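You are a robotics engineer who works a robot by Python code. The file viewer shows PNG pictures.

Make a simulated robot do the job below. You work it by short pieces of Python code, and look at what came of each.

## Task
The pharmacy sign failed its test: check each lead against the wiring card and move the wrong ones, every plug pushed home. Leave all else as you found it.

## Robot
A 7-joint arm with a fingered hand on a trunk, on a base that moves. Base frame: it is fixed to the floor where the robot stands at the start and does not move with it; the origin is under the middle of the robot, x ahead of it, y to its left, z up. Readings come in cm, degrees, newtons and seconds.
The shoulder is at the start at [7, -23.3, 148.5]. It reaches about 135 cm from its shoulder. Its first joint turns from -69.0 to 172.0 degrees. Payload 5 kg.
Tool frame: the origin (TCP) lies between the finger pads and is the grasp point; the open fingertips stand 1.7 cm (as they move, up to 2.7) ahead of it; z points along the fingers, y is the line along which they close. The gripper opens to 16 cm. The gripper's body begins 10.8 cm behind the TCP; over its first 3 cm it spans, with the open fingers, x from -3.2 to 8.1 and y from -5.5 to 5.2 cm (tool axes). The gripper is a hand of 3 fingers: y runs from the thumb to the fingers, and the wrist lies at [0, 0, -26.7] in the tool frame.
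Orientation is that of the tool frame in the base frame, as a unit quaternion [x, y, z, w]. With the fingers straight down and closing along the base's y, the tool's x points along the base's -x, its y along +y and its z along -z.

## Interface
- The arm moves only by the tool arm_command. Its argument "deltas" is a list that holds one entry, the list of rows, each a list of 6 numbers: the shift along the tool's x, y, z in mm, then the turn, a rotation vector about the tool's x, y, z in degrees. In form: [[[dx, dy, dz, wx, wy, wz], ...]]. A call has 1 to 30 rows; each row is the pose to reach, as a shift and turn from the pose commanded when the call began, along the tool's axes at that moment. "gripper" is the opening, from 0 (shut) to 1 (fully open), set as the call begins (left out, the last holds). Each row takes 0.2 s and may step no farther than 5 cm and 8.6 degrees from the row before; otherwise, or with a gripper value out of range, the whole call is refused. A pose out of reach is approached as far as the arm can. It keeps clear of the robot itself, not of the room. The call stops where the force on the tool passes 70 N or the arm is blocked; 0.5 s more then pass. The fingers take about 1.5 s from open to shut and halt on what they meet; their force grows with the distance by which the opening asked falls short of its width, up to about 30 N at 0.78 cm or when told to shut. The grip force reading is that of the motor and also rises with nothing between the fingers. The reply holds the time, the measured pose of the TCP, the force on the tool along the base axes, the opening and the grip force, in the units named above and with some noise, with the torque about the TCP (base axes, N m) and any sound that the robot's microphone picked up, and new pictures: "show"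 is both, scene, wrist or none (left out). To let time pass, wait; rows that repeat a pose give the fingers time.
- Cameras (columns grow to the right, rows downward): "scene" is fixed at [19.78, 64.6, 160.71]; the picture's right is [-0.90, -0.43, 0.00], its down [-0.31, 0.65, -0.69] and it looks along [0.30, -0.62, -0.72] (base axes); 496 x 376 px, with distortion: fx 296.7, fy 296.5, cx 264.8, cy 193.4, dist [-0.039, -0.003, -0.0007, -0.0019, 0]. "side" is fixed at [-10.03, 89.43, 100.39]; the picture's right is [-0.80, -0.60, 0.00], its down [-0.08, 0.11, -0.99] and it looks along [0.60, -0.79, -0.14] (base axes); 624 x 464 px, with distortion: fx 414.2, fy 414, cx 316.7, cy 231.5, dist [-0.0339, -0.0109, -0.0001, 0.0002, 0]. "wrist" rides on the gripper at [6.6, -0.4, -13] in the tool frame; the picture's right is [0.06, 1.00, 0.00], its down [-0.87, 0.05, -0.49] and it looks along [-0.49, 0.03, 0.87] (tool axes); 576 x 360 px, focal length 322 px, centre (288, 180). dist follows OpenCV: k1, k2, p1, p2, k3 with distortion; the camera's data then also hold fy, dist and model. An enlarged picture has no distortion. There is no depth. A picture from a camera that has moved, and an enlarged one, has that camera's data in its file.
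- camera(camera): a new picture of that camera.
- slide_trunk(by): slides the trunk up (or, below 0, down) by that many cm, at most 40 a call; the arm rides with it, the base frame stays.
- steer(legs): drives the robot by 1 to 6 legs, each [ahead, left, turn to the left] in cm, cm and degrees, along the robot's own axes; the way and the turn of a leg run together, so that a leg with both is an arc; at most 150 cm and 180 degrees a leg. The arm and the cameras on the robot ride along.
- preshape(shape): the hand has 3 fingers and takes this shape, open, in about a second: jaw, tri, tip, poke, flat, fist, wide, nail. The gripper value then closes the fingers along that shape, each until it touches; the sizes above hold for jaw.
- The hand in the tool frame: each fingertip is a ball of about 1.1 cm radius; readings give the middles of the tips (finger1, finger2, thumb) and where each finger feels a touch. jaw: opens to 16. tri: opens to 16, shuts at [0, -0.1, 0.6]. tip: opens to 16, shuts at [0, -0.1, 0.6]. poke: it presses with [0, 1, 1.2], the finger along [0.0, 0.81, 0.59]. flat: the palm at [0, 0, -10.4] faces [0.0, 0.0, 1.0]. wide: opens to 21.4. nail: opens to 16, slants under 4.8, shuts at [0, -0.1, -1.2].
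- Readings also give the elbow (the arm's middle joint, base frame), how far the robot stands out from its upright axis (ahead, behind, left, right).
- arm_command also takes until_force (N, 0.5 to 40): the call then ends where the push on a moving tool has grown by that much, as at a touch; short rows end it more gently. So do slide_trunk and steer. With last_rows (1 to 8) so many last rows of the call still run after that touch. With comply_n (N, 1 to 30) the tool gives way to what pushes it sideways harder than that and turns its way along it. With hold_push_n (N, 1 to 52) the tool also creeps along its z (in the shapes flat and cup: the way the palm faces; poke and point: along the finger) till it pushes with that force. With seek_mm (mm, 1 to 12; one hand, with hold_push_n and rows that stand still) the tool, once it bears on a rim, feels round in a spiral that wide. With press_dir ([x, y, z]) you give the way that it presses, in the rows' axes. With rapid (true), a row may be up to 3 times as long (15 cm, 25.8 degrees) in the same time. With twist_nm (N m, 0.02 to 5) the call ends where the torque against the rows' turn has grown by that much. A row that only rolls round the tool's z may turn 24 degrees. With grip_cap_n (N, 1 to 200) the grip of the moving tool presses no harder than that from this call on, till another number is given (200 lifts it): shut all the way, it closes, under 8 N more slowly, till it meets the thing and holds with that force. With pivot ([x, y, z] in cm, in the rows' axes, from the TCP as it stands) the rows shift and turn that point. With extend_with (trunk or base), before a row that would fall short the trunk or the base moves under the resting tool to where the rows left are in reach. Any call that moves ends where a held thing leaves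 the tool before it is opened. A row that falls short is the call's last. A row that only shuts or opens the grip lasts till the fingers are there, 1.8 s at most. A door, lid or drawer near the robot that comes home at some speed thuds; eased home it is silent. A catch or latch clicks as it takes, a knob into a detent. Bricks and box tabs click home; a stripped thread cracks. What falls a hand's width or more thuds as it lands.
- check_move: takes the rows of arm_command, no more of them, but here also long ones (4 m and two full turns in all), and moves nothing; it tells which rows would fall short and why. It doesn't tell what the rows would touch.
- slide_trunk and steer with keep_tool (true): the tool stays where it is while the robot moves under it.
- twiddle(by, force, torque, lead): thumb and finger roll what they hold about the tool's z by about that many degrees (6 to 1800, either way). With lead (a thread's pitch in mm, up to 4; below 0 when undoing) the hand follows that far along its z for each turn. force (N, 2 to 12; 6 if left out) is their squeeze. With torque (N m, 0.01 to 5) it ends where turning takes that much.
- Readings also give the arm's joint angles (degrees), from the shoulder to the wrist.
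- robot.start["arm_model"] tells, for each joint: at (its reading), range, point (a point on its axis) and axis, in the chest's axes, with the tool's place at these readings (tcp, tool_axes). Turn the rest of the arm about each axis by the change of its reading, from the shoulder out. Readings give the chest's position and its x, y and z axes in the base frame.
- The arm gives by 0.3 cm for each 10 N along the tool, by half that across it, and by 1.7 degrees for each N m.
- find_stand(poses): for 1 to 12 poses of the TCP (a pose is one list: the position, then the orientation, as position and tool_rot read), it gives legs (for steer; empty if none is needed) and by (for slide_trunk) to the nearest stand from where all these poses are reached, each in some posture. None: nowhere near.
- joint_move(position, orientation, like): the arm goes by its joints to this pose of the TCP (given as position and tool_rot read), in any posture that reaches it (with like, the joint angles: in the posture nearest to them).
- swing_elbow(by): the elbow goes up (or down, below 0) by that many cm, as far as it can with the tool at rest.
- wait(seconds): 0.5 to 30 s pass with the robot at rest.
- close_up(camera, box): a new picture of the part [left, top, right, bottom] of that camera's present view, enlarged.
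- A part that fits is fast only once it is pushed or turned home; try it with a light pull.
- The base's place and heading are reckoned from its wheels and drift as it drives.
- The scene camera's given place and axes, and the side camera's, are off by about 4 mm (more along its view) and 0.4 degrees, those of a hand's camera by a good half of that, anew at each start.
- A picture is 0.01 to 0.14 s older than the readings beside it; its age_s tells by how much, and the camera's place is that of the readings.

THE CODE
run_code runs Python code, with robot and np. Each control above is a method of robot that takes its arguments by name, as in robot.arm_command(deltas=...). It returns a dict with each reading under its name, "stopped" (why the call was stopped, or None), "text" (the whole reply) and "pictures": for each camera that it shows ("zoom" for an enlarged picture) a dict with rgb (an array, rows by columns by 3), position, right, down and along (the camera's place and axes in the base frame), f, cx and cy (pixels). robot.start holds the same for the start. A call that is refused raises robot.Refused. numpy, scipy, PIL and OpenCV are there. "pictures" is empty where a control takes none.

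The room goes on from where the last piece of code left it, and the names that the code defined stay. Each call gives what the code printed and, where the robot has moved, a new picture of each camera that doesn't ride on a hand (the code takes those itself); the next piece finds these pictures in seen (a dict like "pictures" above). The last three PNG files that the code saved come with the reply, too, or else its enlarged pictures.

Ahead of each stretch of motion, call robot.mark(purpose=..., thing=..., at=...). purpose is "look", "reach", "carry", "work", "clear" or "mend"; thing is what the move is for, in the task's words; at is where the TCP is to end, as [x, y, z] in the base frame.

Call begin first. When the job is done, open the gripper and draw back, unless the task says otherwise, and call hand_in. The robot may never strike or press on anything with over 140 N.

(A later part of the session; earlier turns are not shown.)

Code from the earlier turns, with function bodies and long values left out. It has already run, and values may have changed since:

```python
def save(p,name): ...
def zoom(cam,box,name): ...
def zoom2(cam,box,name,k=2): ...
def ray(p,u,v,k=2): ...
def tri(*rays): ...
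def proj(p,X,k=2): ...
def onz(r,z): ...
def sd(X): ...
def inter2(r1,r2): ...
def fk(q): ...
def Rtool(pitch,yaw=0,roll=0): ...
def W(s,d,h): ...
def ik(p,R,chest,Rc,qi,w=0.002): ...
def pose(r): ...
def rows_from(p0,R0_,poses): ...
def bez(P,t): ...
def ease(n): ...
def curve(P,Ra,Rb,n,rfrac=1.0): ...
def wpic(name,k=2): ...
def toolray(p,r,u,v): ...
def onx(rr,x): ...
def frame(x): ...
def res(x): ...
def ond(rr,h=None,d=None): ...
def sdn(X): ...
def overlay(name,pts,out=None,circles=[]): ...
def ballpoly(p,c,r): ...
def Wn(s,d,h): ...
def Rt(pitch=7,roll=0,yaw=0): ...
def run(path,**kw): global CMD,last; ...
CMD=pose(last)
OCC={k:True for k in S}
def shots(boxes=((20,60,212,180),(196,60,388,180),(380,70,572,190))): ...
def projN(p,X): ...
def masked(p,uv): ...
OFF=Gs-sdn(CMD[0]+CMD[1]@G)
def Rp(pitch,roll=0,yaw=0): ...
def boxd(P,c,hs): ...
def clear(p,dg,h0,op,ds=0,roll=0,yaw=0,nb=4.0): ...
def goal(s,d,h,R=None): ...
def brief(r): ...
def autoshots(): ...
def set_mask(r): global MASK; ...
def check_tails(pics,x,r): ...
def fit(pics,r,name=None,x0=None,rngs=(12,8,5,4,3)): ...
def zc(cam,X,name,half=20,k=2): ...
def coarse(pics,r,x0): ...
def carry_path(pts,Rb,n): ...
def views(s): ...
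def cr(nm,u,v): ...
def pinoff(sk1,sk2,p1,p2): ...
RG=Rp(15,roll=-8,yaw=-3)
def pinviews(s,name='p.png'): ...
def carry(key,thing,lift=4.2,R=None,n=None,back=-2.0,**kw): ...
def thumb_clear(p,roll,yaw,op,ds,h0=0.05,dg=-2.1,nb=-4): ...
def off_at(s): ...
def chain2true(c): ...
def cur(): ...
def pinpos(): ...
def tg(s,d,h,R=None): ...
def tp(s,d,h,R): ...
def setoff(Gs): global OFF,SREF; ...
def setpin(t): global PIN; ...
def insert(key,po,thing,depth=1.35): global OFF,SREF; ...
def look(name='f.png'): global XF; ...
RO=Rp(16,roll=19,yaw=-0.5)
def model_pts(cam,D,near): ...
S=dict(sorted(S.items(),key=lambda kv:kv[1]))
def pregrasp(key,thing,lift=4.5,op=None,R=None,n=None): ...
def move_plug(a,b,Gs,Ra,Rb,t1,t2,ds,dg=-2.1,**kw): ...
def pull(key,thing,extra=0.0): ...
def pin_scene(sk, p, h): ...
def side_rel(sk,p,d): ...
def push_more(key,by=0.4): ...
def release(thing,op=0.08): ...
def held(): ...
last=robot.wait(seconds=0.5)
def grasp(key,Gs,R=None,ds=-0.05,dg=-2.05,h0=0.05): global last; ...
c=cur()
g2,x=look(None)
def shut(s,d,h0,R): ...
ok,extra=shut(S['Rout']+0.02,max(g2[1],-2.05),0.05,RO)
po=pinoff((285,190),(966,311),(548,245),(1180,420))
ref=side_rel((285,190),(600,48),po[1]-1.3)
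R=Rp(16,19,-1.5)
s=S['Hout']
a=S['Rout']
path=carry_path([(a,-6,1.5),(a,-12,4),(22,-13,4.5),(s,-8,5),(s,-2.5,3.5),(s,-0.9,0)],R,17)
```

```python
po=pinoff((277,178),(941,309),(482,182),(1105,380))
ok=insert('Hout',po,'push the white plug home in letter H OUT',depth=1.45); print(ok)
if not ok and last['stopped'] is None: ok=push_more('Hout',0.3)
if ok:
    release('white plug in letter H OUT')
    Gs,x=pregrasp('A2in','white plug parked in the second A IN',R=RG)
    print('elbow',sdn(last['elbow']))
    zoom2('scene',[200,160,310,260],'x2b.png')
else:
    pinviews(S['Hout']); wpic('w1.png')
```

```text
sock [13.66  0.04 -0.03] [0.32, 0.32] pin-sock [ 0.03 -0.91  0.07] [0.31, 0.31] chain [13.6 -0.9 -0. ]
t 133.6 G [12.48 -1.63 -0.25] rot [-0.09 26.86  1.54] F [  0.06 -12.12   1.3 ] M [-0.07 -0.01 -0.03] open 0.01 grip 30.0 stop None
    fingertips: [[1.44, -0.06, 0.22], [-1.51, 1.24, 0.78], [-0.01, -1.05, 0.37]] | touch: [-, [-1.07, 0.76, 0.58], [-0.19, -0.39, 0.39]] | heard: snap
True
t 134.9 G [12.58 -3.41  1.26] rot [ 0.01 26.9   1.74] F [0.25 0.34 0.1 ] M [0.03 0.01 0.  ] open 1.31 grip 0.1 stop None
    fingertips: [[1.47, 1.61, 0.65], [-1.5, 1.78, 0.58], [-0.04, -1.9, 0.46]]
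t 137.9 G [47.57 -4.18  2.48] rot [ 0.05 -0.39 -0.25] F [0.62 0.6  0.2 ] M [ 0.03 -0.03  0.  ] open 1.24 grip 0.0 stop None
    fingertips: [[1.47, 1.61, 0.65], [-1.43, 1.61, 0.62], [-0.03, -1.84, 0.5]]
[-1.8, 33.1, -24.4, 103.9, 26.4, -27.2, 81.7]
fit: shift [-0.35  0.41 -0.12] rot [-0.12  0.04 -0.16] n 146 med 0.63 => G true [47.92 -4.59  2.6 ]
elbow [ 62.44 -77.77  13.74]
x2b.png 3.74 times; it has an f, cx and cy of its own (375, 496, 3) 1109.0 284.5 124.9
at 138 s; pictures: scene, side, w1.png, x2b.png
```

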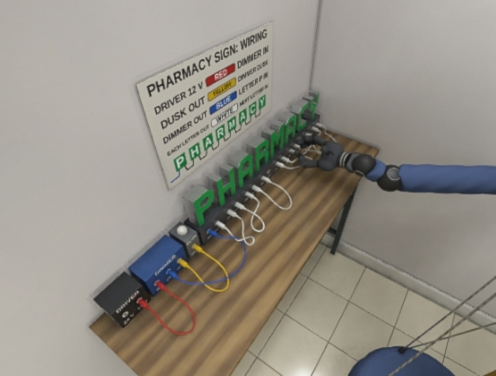

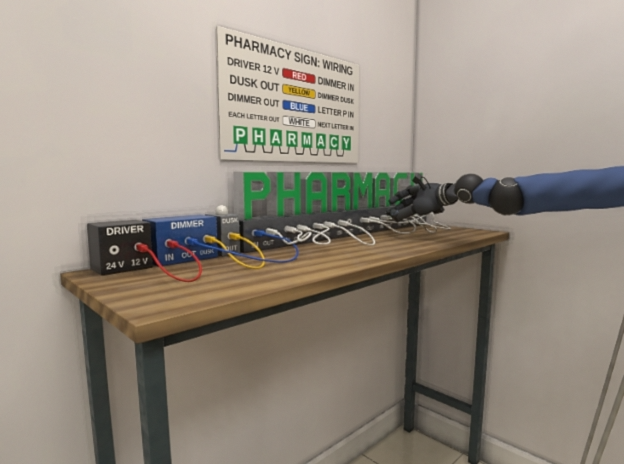

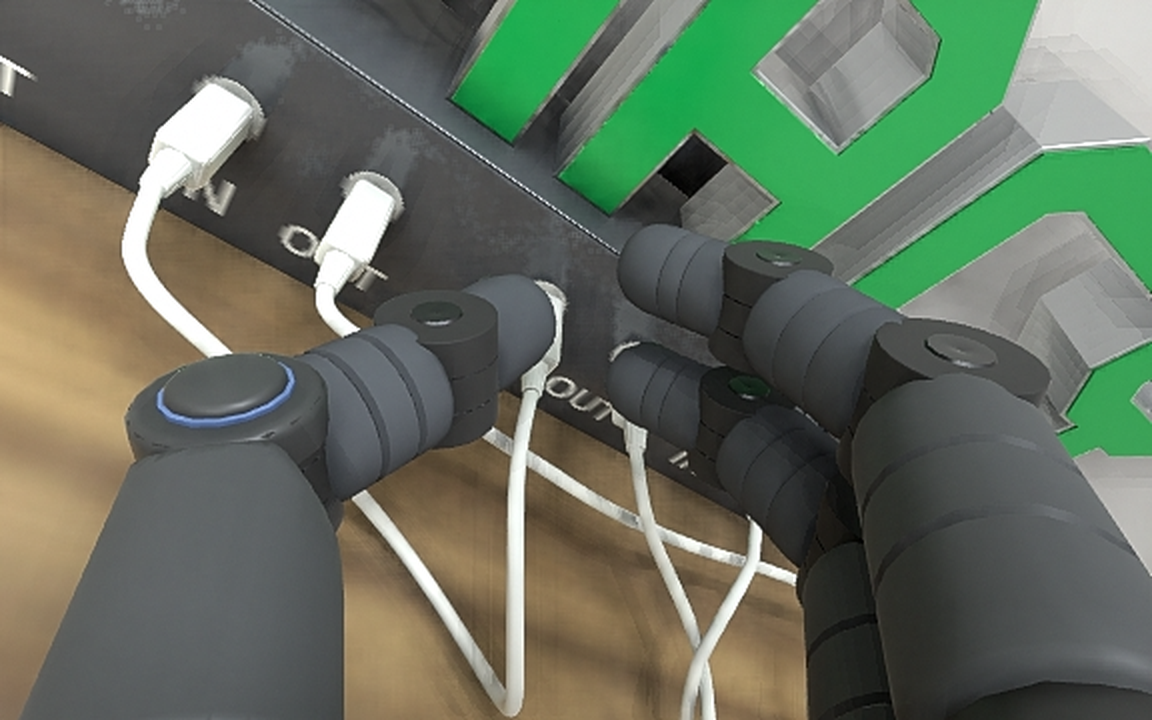

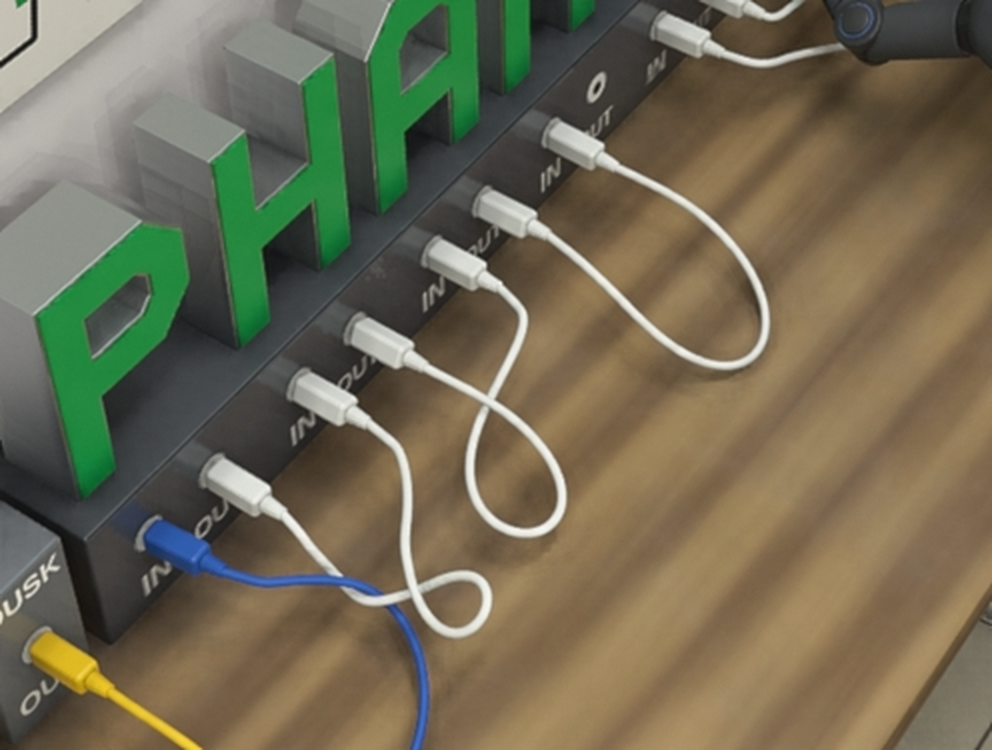

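```python
def grasp(key,Gs,R=None,ds=-0.05,dg=-2.05,h0=0.05):
    R=RG if R is None else R
    s=S[key]+ds; setoff(Gs); c=cur()
    run([tg(s+0.3*(c[0]-s),-3.6,min(1.9,c[2]-0.4),R),tg(s,-2.9,1.1,R),tg(s,dg-0.3,0.4,R),tg(s,dg-0.1,h0,R)],until_force=8)
    if last['stopped']: return False,0
    g2,x=look(None); wpic('w1.png')
    if abs(g2[0]-s)>0.35 or abs(g2[2]-h0)>0.38: print('off'); return False,0
    setoff(g2)
    return shut(s,max(g2[1],dg),h0,R)
ok,extra=grasp('A2in',Gs,R=RG,ds=-0.05); print(ok,extra)
if ok:
    pull('A2in','pull the parked white plug out of the second A IN',extra)
    if 'pop' in last['text'] and held() and last['touch'][1][2]<0.8:
        setpin([S['A2in'],-1.3,0.0])
        carry('Rout','white plug of the M IN lead, to letter R OUT',R=Rp(15,19,-2)); Gs,x=look(None); print(cur(),pinpos())
    else:
        zoom2('wrist',[230,110,374,230],'v2.png'); pinviews(S['A2in'])
```

```text
OFF [ 0.25 -0.44  0.13]
t 139.9 G [47.46 -1.71  0.06] rot [ 0.24 -0.11 -0.31] F [ 0.57 -5.27  3.8 ] M [0.06 0.04 0.  ] open 1.36 grip 0.0 stop None
    fingertips: [[1.46, 1.79, 0.65], [-1.43, 1.61, 0.62], [-0.03, -1.84, 0.5]] | touch: [[2.09, 1.6, 1.79], -, -]
fit: shift [-0.24  0.21 -0.01] rot [-0.03 -0.07 -0.11] n 140 med 0.71 => G true [47.7  -1.92  0.07]
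OFF [-0.   -0.22  0.16]
t 141.6 G [47.58 -1.52 -0.23] rot [-0.1  -0.11 -0.08] F [-2.12 -1.59  0.75] M [-0.05  0.03  0.02] open 0.24 grip 30.1 stop None
    fingertips: [[1.5, 0.14, 0.24], [-1.53, 1.51, 0.68], [0.03, -0.87, 0.34]] | touch: [-, [-1.03, 0.89, 0.49], [-0.14, -0.13, 0.42]]
True 0
t 143.3 G [47.84 -3.66 -0.19] rot [-0.01 -0.08 -0.05] F [ 1.11 -0.65 -0.5 ] M [-0.01  0.02  0.  ] open 0.13 grip 13.0 stop None
    fingertips: [[1.48, 0.27, 0.29], [-1.54, 1.58, 0.66], [0.03, -0.87, 0.34]] | touch: [-, [-1.13, 0.87, 0.6], [-0.26, -0.15, 0.48]] | heard: pop
PIN [-0.05  0.12  3.28]
t 146.2 G [32.28 -3.26 -0.33] rot [ 1.35 26.77  1.07] F [ 0.72 -0.1   0.  ] M [-0.02 -0.03 -0.02] open 0.04 grip 14.1 stop None
    fingertips: [[1.48, 0.27, 0.29], [-1.54, 1.58, 0.66], [-0.06, -0.95, 0.39]] | touch: [-, [-1.12, 0.87, 0.65], [-0.39, -0.07, 0.5]]
fit: shift [-0.48  0.15 -0.15] rot [-0.11  0.02  0.02] n 202 med 0.51 => G true [32.76 -3.41 -0.18]
[32.81 -3.62  0.  ] [32.8 -0.8 -0. ]
at 146 s; pictures: scene, side, p.png, w1.png
```

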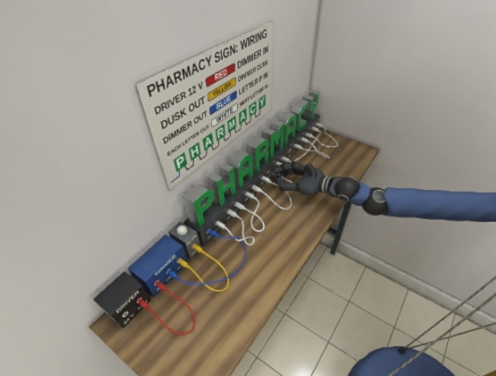

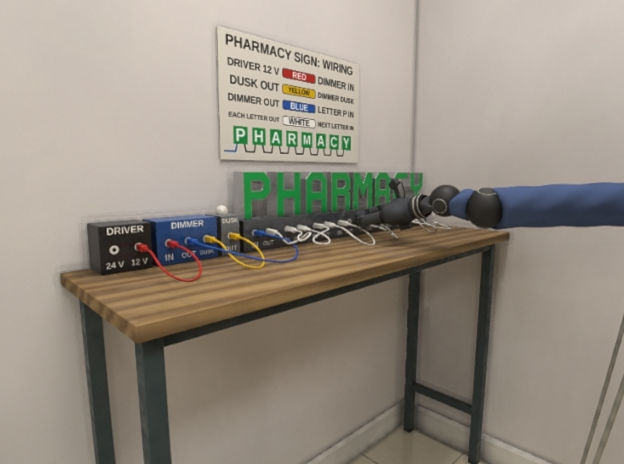

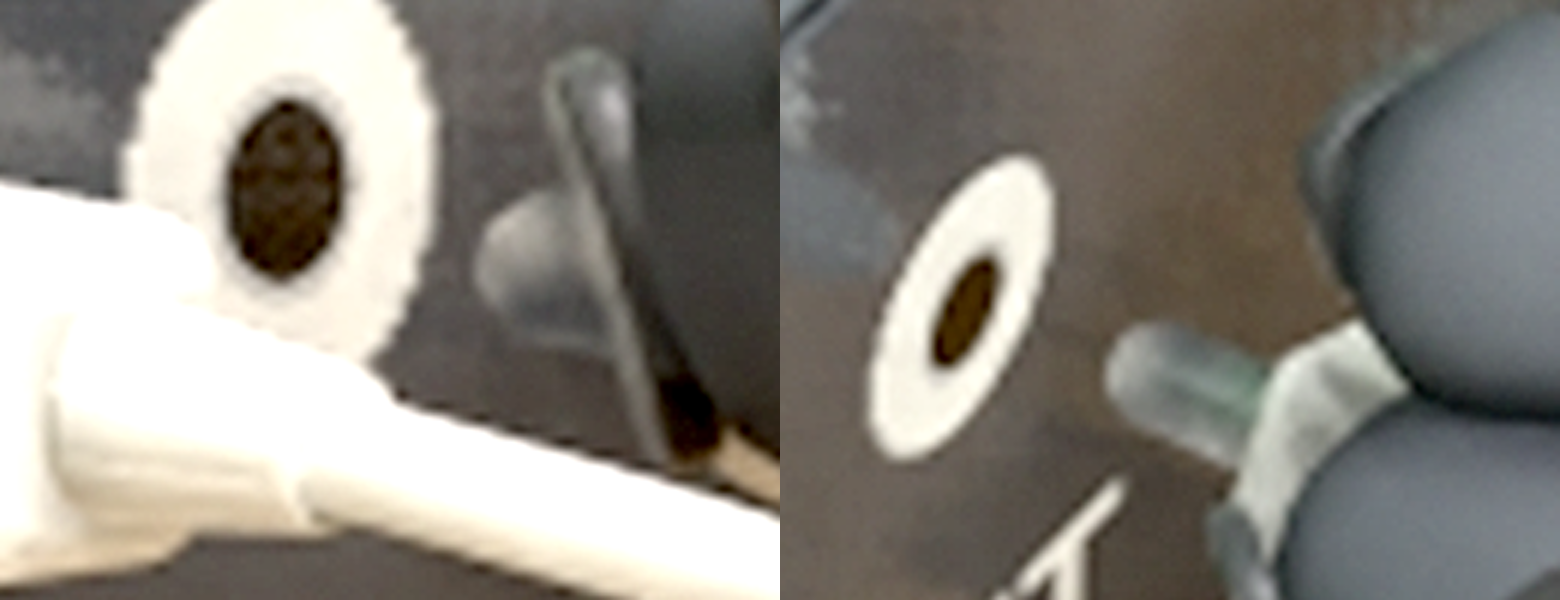

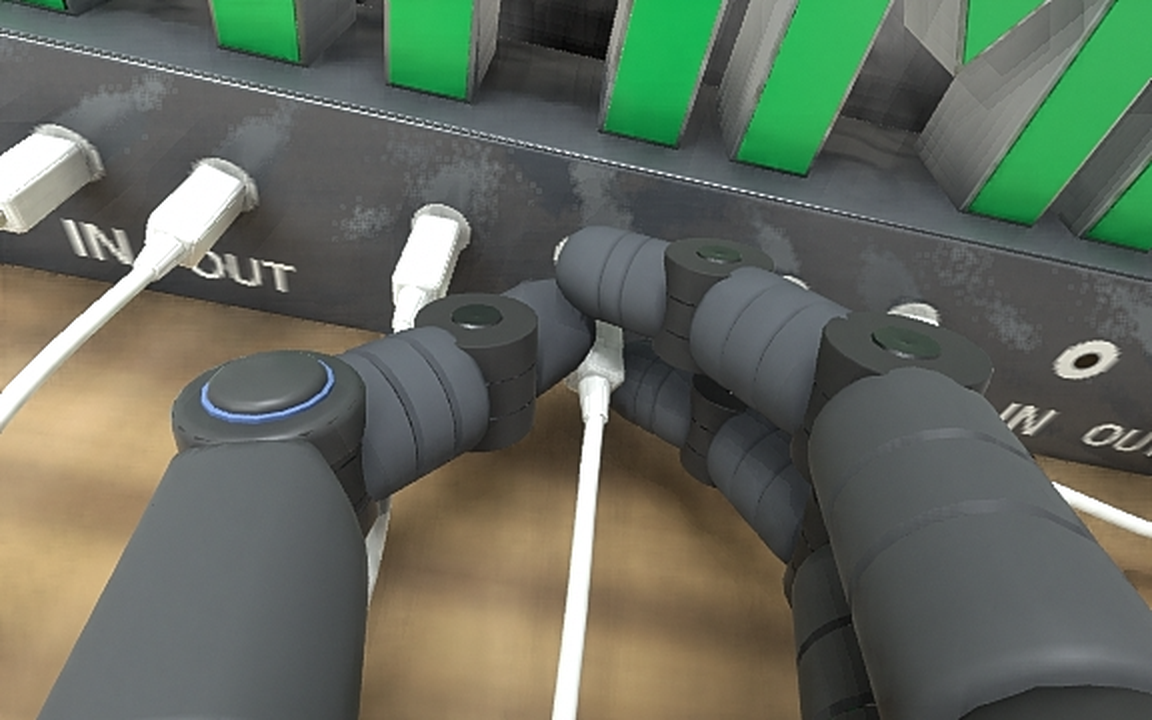

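```python
po=pinoff((285,190),(966,311),(512,263),(1143,372))
ok=insert('Rout',po,'push the white plug home in letter R OUT',depth=1.45); print(ok)
if not ok and last['stopped'] is None: ok=push_more('Rout',0.3)
if ok:
    release('white plug in letter R OUT')
    print('elbow',sdn(last['elbow']),last['joint angles'])
    ch=np.array(last['chest position']); Rc=np.array(last['chest axes']).T; q=np.array(last['joint angles'])
    for s in (40,50,60,67.2,71.2):
        p,R=tg(s,-2.1,0,Rp(15,-8,-6)); q,e=ik(p,R,ch,Rc,q); print(s,q,sdn(ch+Rc@fk(q)[2][3]))
    zoom2('scene',[235,112,345,212],'x2b.png')
else:
    pinviews(S['Rout']); wpic('w1.png')
```

```text
sock [32.93  0.02 -0.03] [0.3, 0.3] pin-sock [ 0.28 -0.84 -0.2 ] [0.27, 0.27] chain [32.8 -0.8 -0. ]
t 147.9 G [32.03 -1.79 -0.11] rot [ 0.96 26.73  0.94] F [ -1.89 -19.48   0.3 ] M [-0.13  0.05 -0.03] open 0.14 grip 29.9 stop None
    fingertips: [[1.53, 0.16, 0.21], [-1.54, 1.58, 0.66], [0.02, -0.67, 0.28]] | touch: [-, [-1.1, 1.02, 0.49], [-0.24, -0.09, 0.4]]
False
t 148.8 G [32.11 -1.31 -0.13] rot [ 0.96 26.73  0.94] F [ -3.49 -16.88   0.6 ] M [-0.12  0.03 -0.06] open 0.18 grip 29.9 stop None
    fingertips: [[1.53, 0.16, 0.21], [-1.5, 1.42, 0.74], [-0.1, -0.74, 0.23]] | touch: [-, [-1.1, 1.09, 0.59], [-0.12, -0.06, 0.42]] | heard: snap
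t 150.0 G [32.34 -3.14  1.62] rot [ 1.25 26.73  0.87] F [-0.31  0.76  0.  ] M [ 0.   -0.01 -0.01] open 1.25 grip 0.2 stop None
    fingertips: [[1.53, 1.14, 0.46], [-1.51, 1.75, 0.68], [-0.02, -1.53, 0.29]]
elbow [ 52.8  -76.52   9.32] [-0.5, 22.4, -25.5, 103.6, 21.1, -25.7, 99.8]
40 [  2.49  24.6  -29.58  99.22  34.29 -27.46  73.99] [ 54.59 -73.88   9.96]
50 [  0.47  31.83 -24.48  98.35  26.93 -25.67  83.22] [ 61.2  -75.56  13.1 ]
60 [ -1.23  38.25 -19.69  95.3   20.24 -21.81  92.02] [ 66.69 -76.79  16.65]
67.2 [ -2.04  42.25 -16.67  91.77  16.07 -17.88  97.59] [ 69.88 -77.26  19.2 ]
71.2 [ -2.26  44.21 -15.21  89.32  14.   -15.33 100.31] [ 71.38 -77.33  20.55]
x2b.png 3.72 times; it has an f, cx and cy of its own (375, 496, 3) 1105.0 153.0 305.3
at 150 s; pictures: scene, side, x2b.png
```

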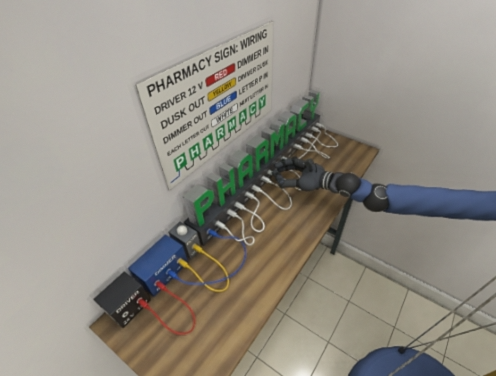

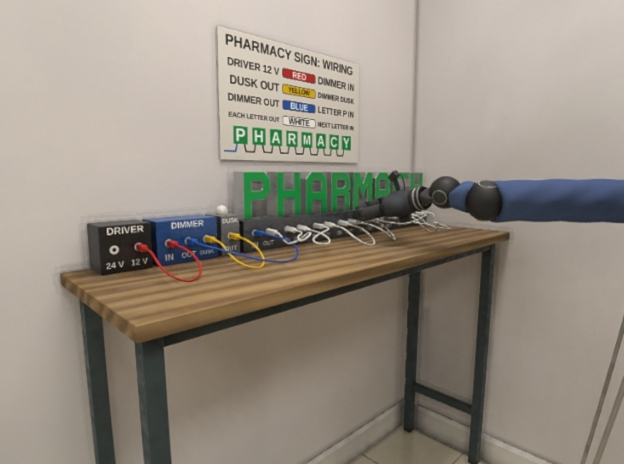

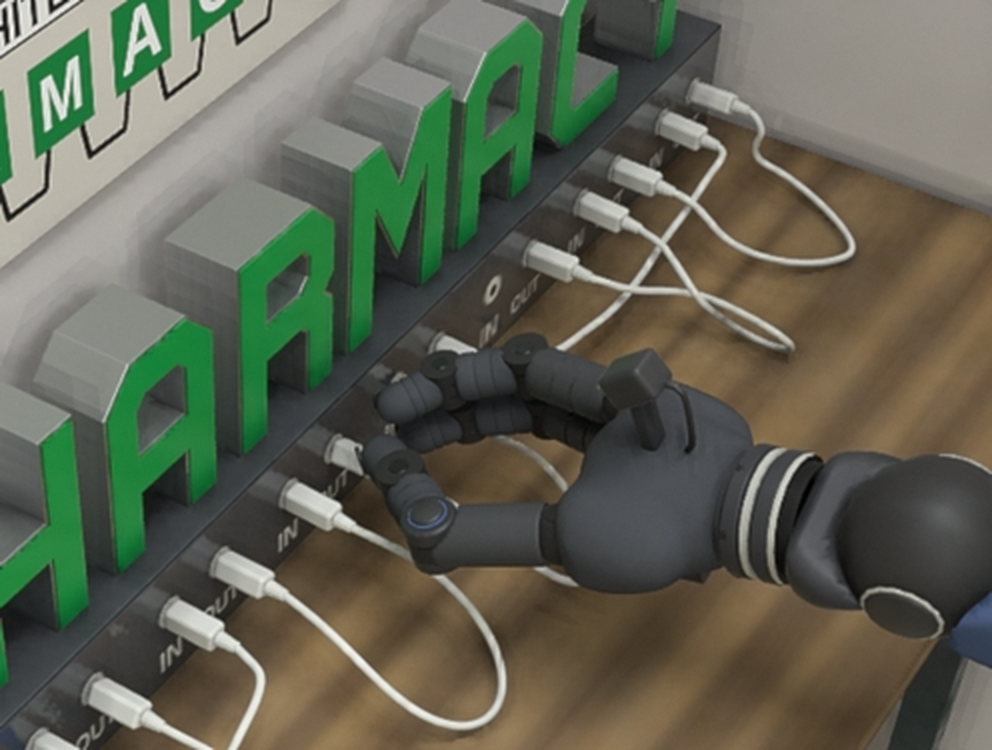

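```python
def release(thing,op=0.08):
    c=cur(); R=CMD[1]; d=min(c[1]-0.4,-1.9)
    robot.mark(purpose='clear',thing=thing,at=[float(v) for v in tg(c[0],-3.6,1.6,R)[0]])
    run([tg(c[0],d+0.15,c[2],R),tg(c[0],d,c[2],R),tg(c[0],d-0.05,c[2]+0.05,R),tg(c[0],d-0.1,c[2]+0.1,R),tg(c[0],-2.8,0.5,R),tg(c[0],-3.6,1.6,R)],gripper=op)
RYI=Rp(15,0,-4)
robot.mark(purpose='reach',thing='white plug in letter Y IN, elbow clear of the wall',at=[float(v) for v in tg(S['Yin'],-2.1,0.05,RYI)[0]])
last=robot.swing_elbow(by=-3.8); brief(last); print('elbow',sdn(last['elbow']),last['joint angles'])
ch=np.array(last['chest position']); Rc=np.array(last['chest axes']).T; q=np.array(last['joint angles'])
for s in (40,50,60,67.2,71.2):
    p,R=tg(s,-2.1,0,Rp(15,-8,-6)); q,e=ik(p,R,ch,Rc,q); print(s,q,sdn(ch+Rc@fk(q)[2][3]))
print(pose(last)[0]-CMD[0])
print(clear(15,-2.1,0.05,0.3,roll=0,yaw=-4),clear(15,-2.1,0.05,0.3,roll=-8,yaw=-3))
```

```text
t 151.6 G [32.28 -3.09  1.54] rot [ 1.35 26.77  1.07] F [ 0.35  0.35 -0.2 ] M [-0.03 -0.03  0.06] open 1.25 grip 0.1 stop None
    fingertips: [[1.55, 1.67, 0.57], [-1.42, 1.78, 0.64], [0.06, -1.79, 0.47]]
elbow [ 39.57 -80.62   5.98] [-4.9, 7.4, -8.2, 103.9, 6.9, -23.4, 87.5]
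40 [ -2.61  10.79 -12.1   99.6   21.27 -22.56  62.08] [ 42.62 -78.31   6.51]
50 [ -3.6   17.25  -6.3   98.55  13.66 -21.79  70.3 ] [ 49.14 -79.08   8.04]
60 [ -4.12  23.27  -0.83  95.35   6.46 -18.93  77.96] [ 55.02 -79.39  10.18]
67.2 [ -4.07  27.3    2.66  91.71   1.8  -15.72  82.66] [ 58.8  -79.2   11.96]
71.2 [ -3.83  29.44   4.37  89.2   -0.58 -13.58  84.89] [ 60.74 -78.92  13.02]
[ 0.25 -0.08 -0.1 ]
[-0.04  0.93 -0.62  0.32  0.23  0.22] [ 0.19  1.04 -0.45  0.29  0.2   0.19]
at 152 s; pictures: scene, side
```

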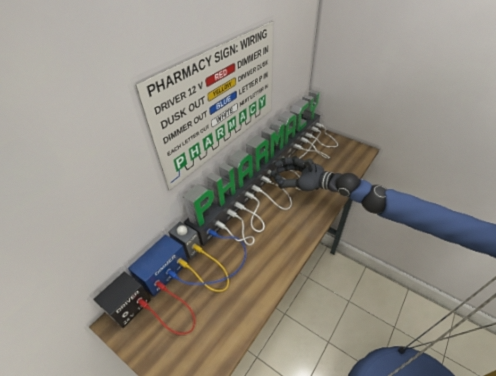

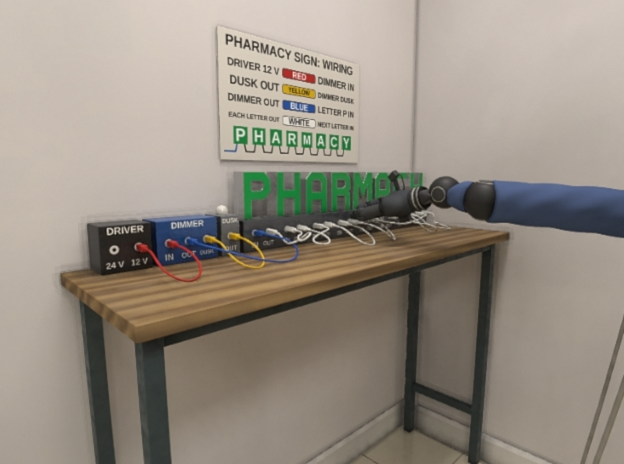

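```python
RYI=Rp(15,-4,-4)
Gs,x=pregrasp('Yin','white plug in letter Y IN',R=RYI); print('elbow',sdn(last['elbow']))
zoom2('scene',[235,112,345,212],'x2b.png')
```

```text
t 154.6 G [67.19 -3.85  2.69] rot [ 0.46  4.1  -1.2 ] F [0.04 0.41 0.1 ] M [-0.01  0.01 -0.01] open 1.25 grip 0.1 stop None
    fingertips: [[1.55, 1.67, 0.57], [-1.42, 1.78, 0.64], [0.06, -1.79, 0.47]]
[-7.0, 28.4, 5.8, 96.7, -2.9, -16.8, 88.2]
fit: shift [ 0.04  0.38 -0.22] rot [-0.13 -0.   -0.08] n 129 med 0.72 => G true [67.16 -4.22  2.91]
elbow [ 59.9  -82.15  12.51]
x2b.png 3.72 times; it has an f, cx and cy of its own (375, 496, 3) 1105.0 153.0 305.3
at 155 s; pictures: scene, side, w1.png, x2b.png
```

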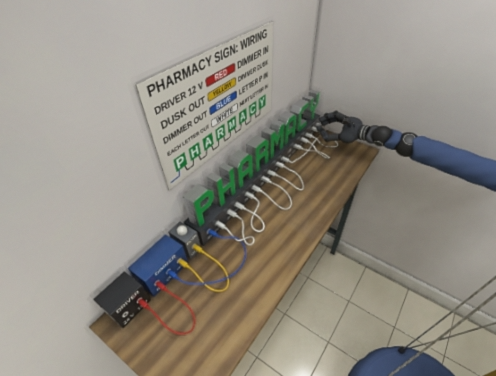

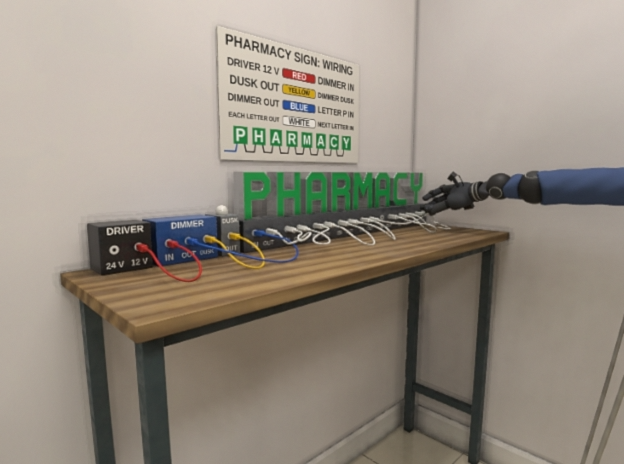

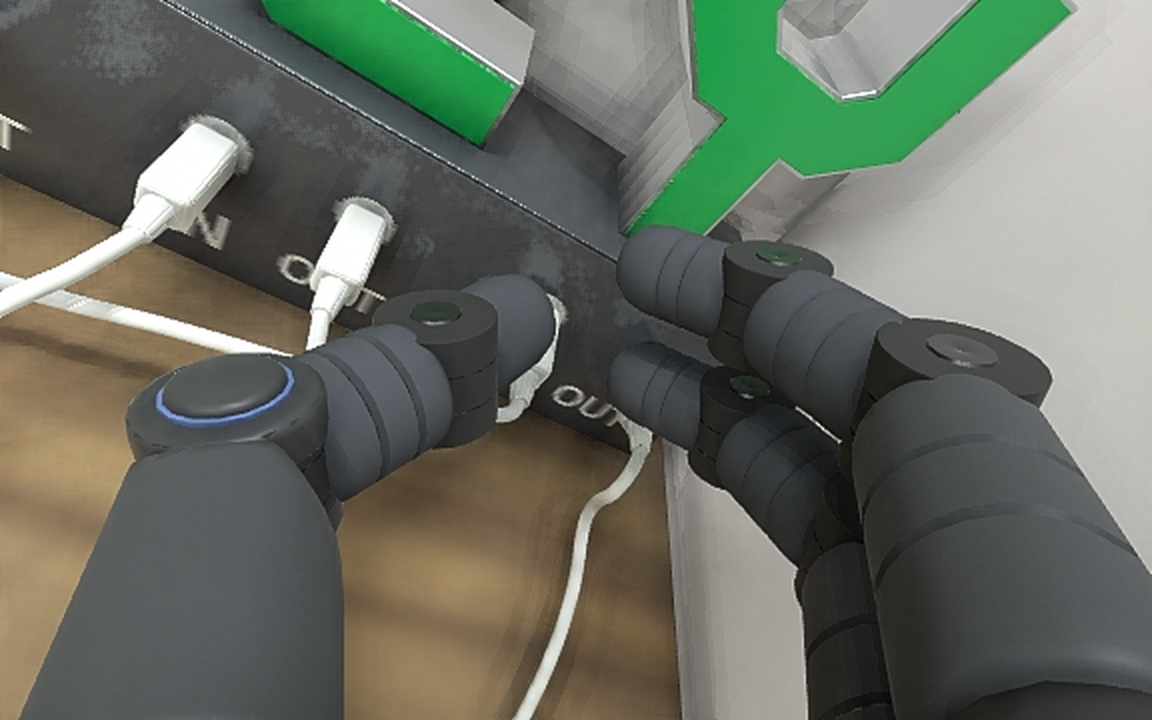

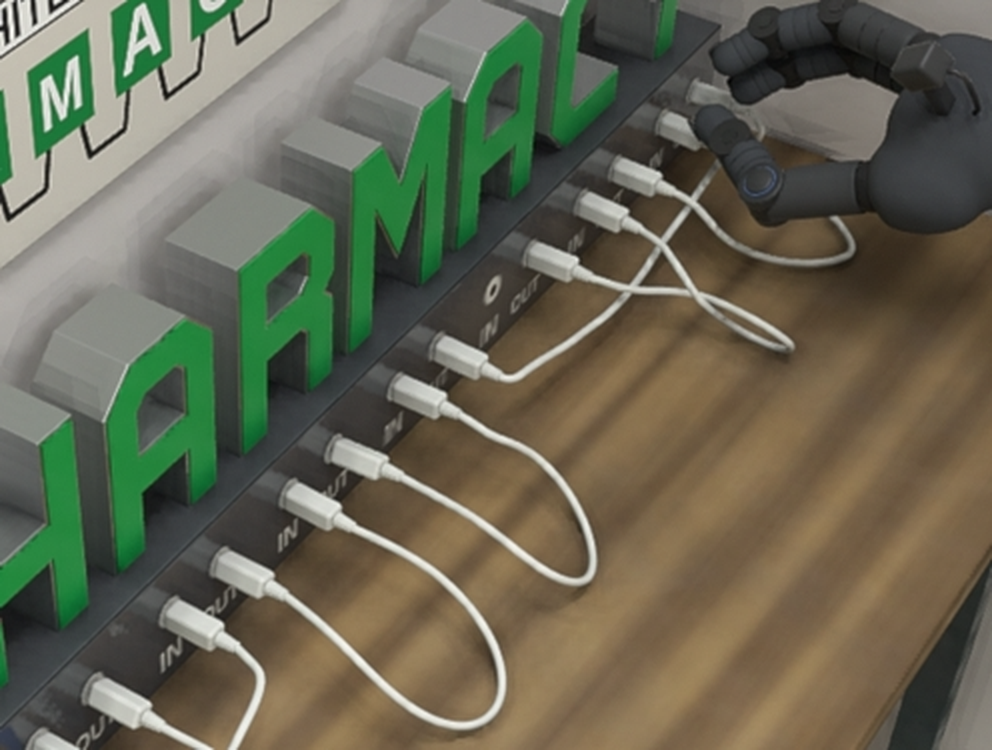

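```python
ok,extra=grasp('Yin',Gs,R=RYI,ds=-0.05,dg=-2.08); print(ok,extra)
if ok:
    zoom2('wrist',[230,110,374,230],'v1.png')
    c=cur(); R=CMD[1]
    robot.mark(purpose='work',thing='pull the white plug out of letter Y IN',at=[float(v) for v in tg(c[0]-0.6,c[1]-2.2-extra,c[2],R)[0]])
    run([tg(c[0]-l,c[1]-d-extra,c[2],R) for d,l in ((0.1,0),(0.5,0),(0.95,0),(1.4,0.05),(1.85,0.25),(2.2,0.6))],until_force=30)
    OCC['Yin']=False
    zoom2('wrist',[230,110,374,230],'v2.png'); pinviews(S['Yin'])
```

```text
OFF [-0.15 -0.28  0.26]
t 156.5 G [67.1  -1.94 -0.21] rot [ 0.41  4.12 -1.05] F [ 0.64 -1.62  0.9 ] M [-0.07  0.07  0.05] open 1.23 grip 0.1 stop None
    fingertips: [[1.55, 1.67, 0.57], [-1.42, 1.78, 0.64], [-0.05, -1.72, 0.42]]
fit: shift [ 0.17  0.47 -0.12] rot [ 0.01  0.05 -0.14] n 123 med 0.71 => G true [66.93 -2.41 -0.09]
OFF [-0.37 -0.51  0.12]
t 158.1 G [67.18 -1.49 -0.24] rot [ 0.43  4.18 -1.14] F [ 0.16 -5.42  1.16] M [-0.07 -0.01 -0.07] open 0.24 grip 29.9 stop None
    fingertips: [[1.42, -0.02, 0.19], [-1.49, 1.29, 0.66], [0.02, -1.04, 0.25]] | touch: [-, [-1.05, 0.69, 0.51], [-0.19, -0.38, 0.43]]
True 0
v1.png 3.00 times; it has an f, cx and cy of its own (360, 576, 3) 966.3 246.0 210.0
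t 159.8 G [66.86 -3.53 -0.03] rot [ 0.46  4.1  -1.2 ] F [-0.7  -1.42  0.3 ] M [-0.01  0.01  0.01] open 0.07 grip 14.0 stop None
    fingertips: [[1.51, 0.08, 0.34], [-1.48, 1.39, 0.78], [-0.01, -1.19, 0.37]] | touch: [-, [-1.11, 0.72, 0.57], [-0.31, -0.27, 0.49]] | heard: pop
v2.png 3.00 times; it has an f, cx and cy of its own (360, 576, 3) 966.3 246.0 210.0
at 160 s; pictures: scene, side, v1.png, v2.png, p.png
```

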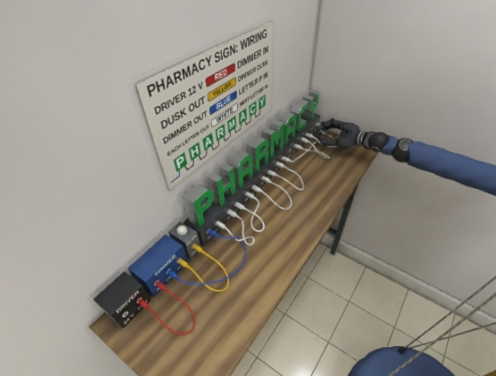

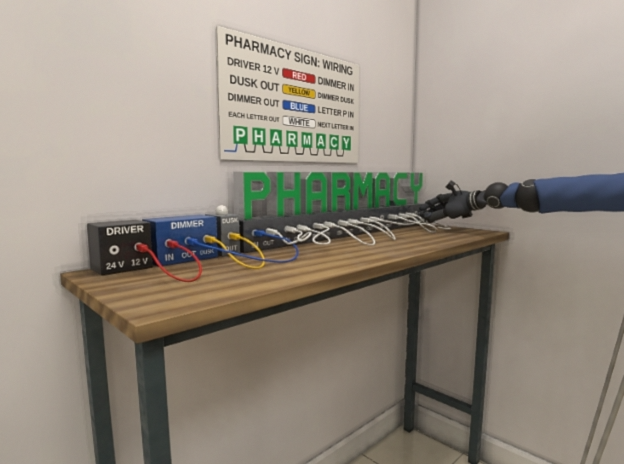

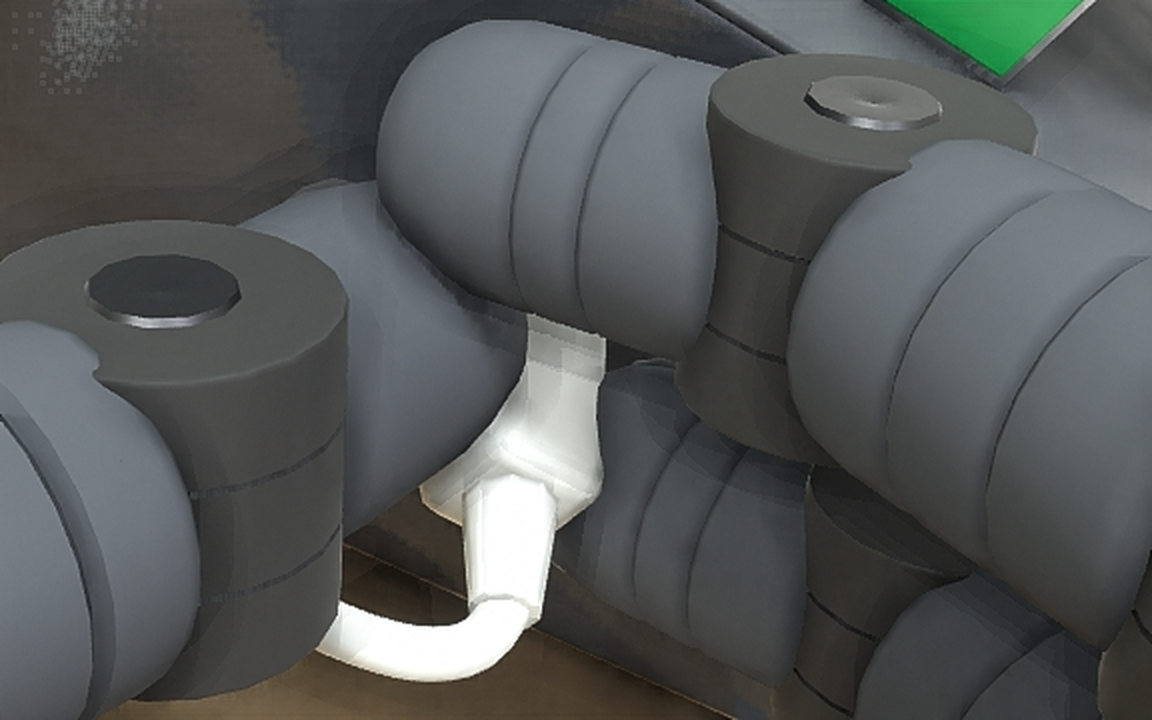

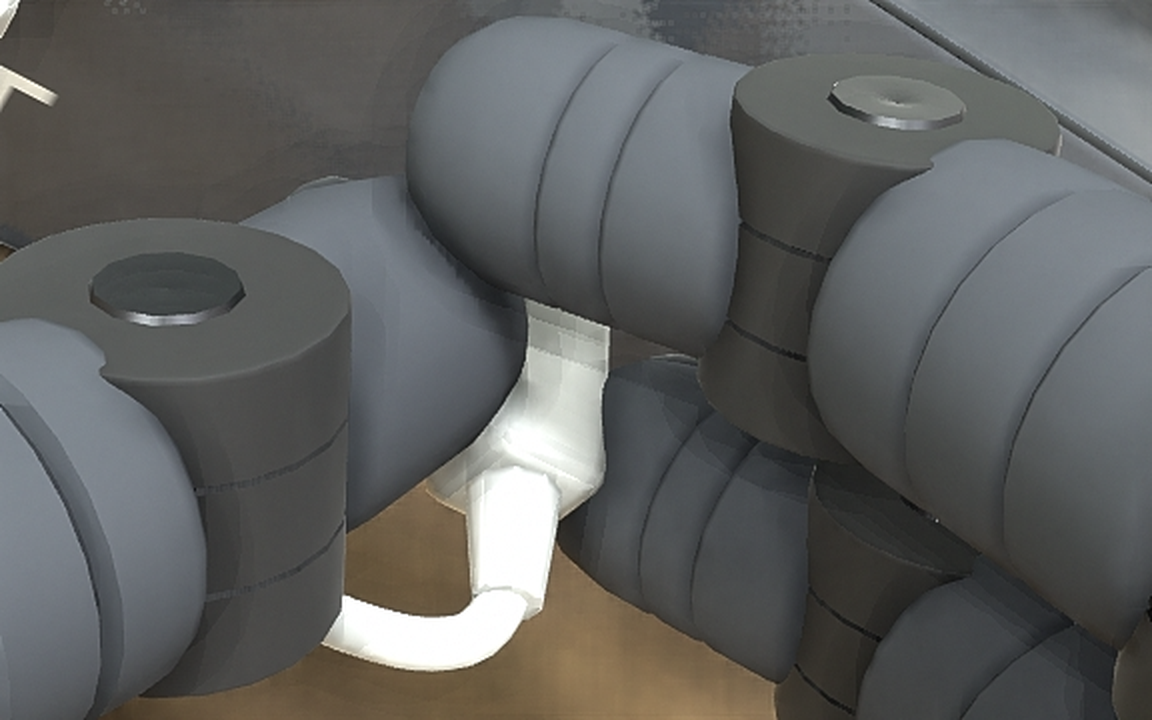

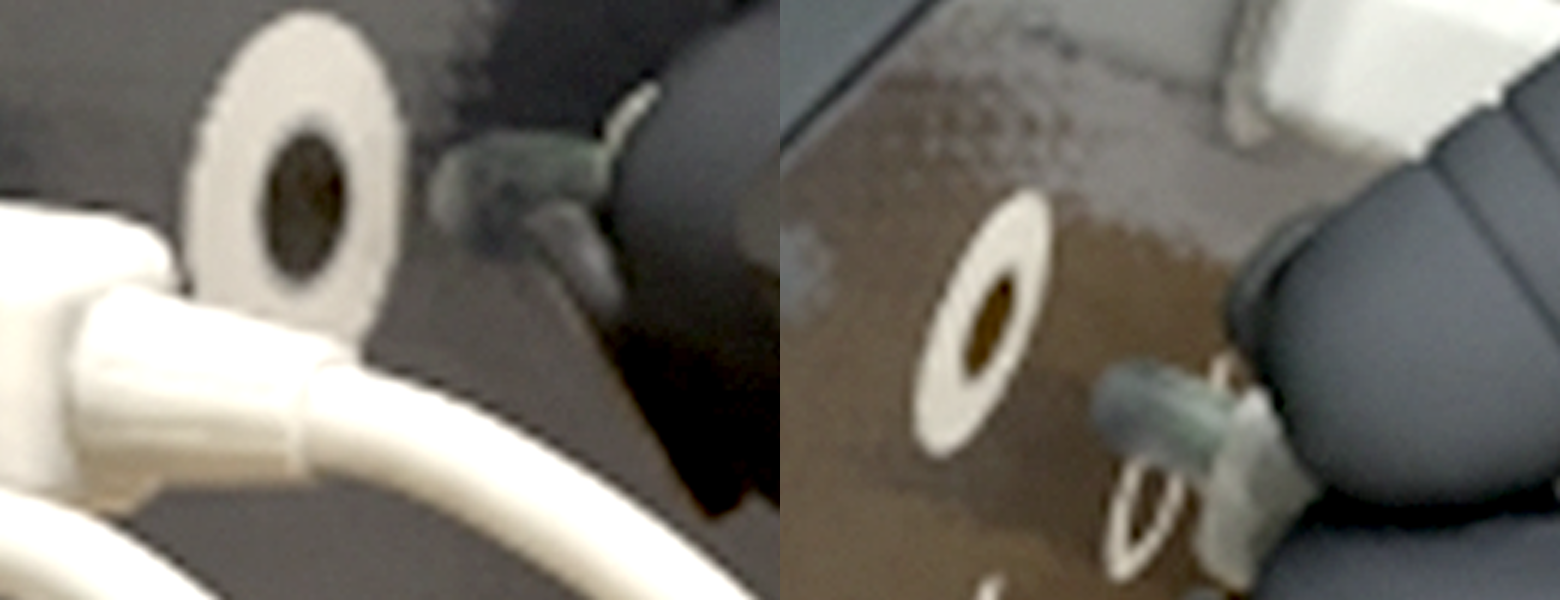

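```python
print(S, OCC)
print(cur(), pinpos())
```

```text
{'dimdusk': -12.5, 'dusk': -6.55, 'Pin': 0.0, 'Pout': 4.0, 'Hin': 9.6, 'Hout': 13.6, 'Ain': 19.2, 'Aout': 23.2, 'Rin': 28.799999999999997, 'Rout': 32.8, 'Min': 38.4, 'Mout': 42.4, 'A2in': 48.0, 'A2out': 52.0, 'Cin': 57.599999999999994, 'Cout': 61.599999999999994, 'Yin': 67.2, 'Yout': 71.2} {'Pin': True, 'Pout': True, 'Hin': True, 'Hout': True, 'Ain': True, 'Aout': True, 'Rin': True, 'Rout': True, 'Min': True, 'Mout': True, 'A2in': False, 'A2out': True, 'Cin': True, 'Cout': True, 'Yin': False, 'Yout': True, 'dusk': True, 'dimdusk': True}
[66.55 -4.28  0.05] [66.65 -1.46  0.01]
at 160 s; pictures: none, as the robot has not moved
```

```python
po=pinoff((303,205),(988,324),(462,195),(1123,403)); print(po)
zoom2('scene',[235,112,345,212],'a.png'); zoom2('side',[340,175,480,280],'b.png'); wpic('w1.png')
```

```text
sock [67.37 -0.   -0.04] [0.33, 0.33] pin-sock [-0.52 -1.11  0.16] [0.3, 0.3] chain [66.65 -1.46  0.01]
[-0.52 -1.11  0.16]
a.png 3.72 times; it has an f, cx and cy of its own (375, 496, 3) 1105.0 153.0 305.3
b.png 4.34 times; it has an f, cx and cy of its own (458, 624, 3) 1797.7 -95.2 246.6
at 160 s; pictures: a.png, b.png, w1.png
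```

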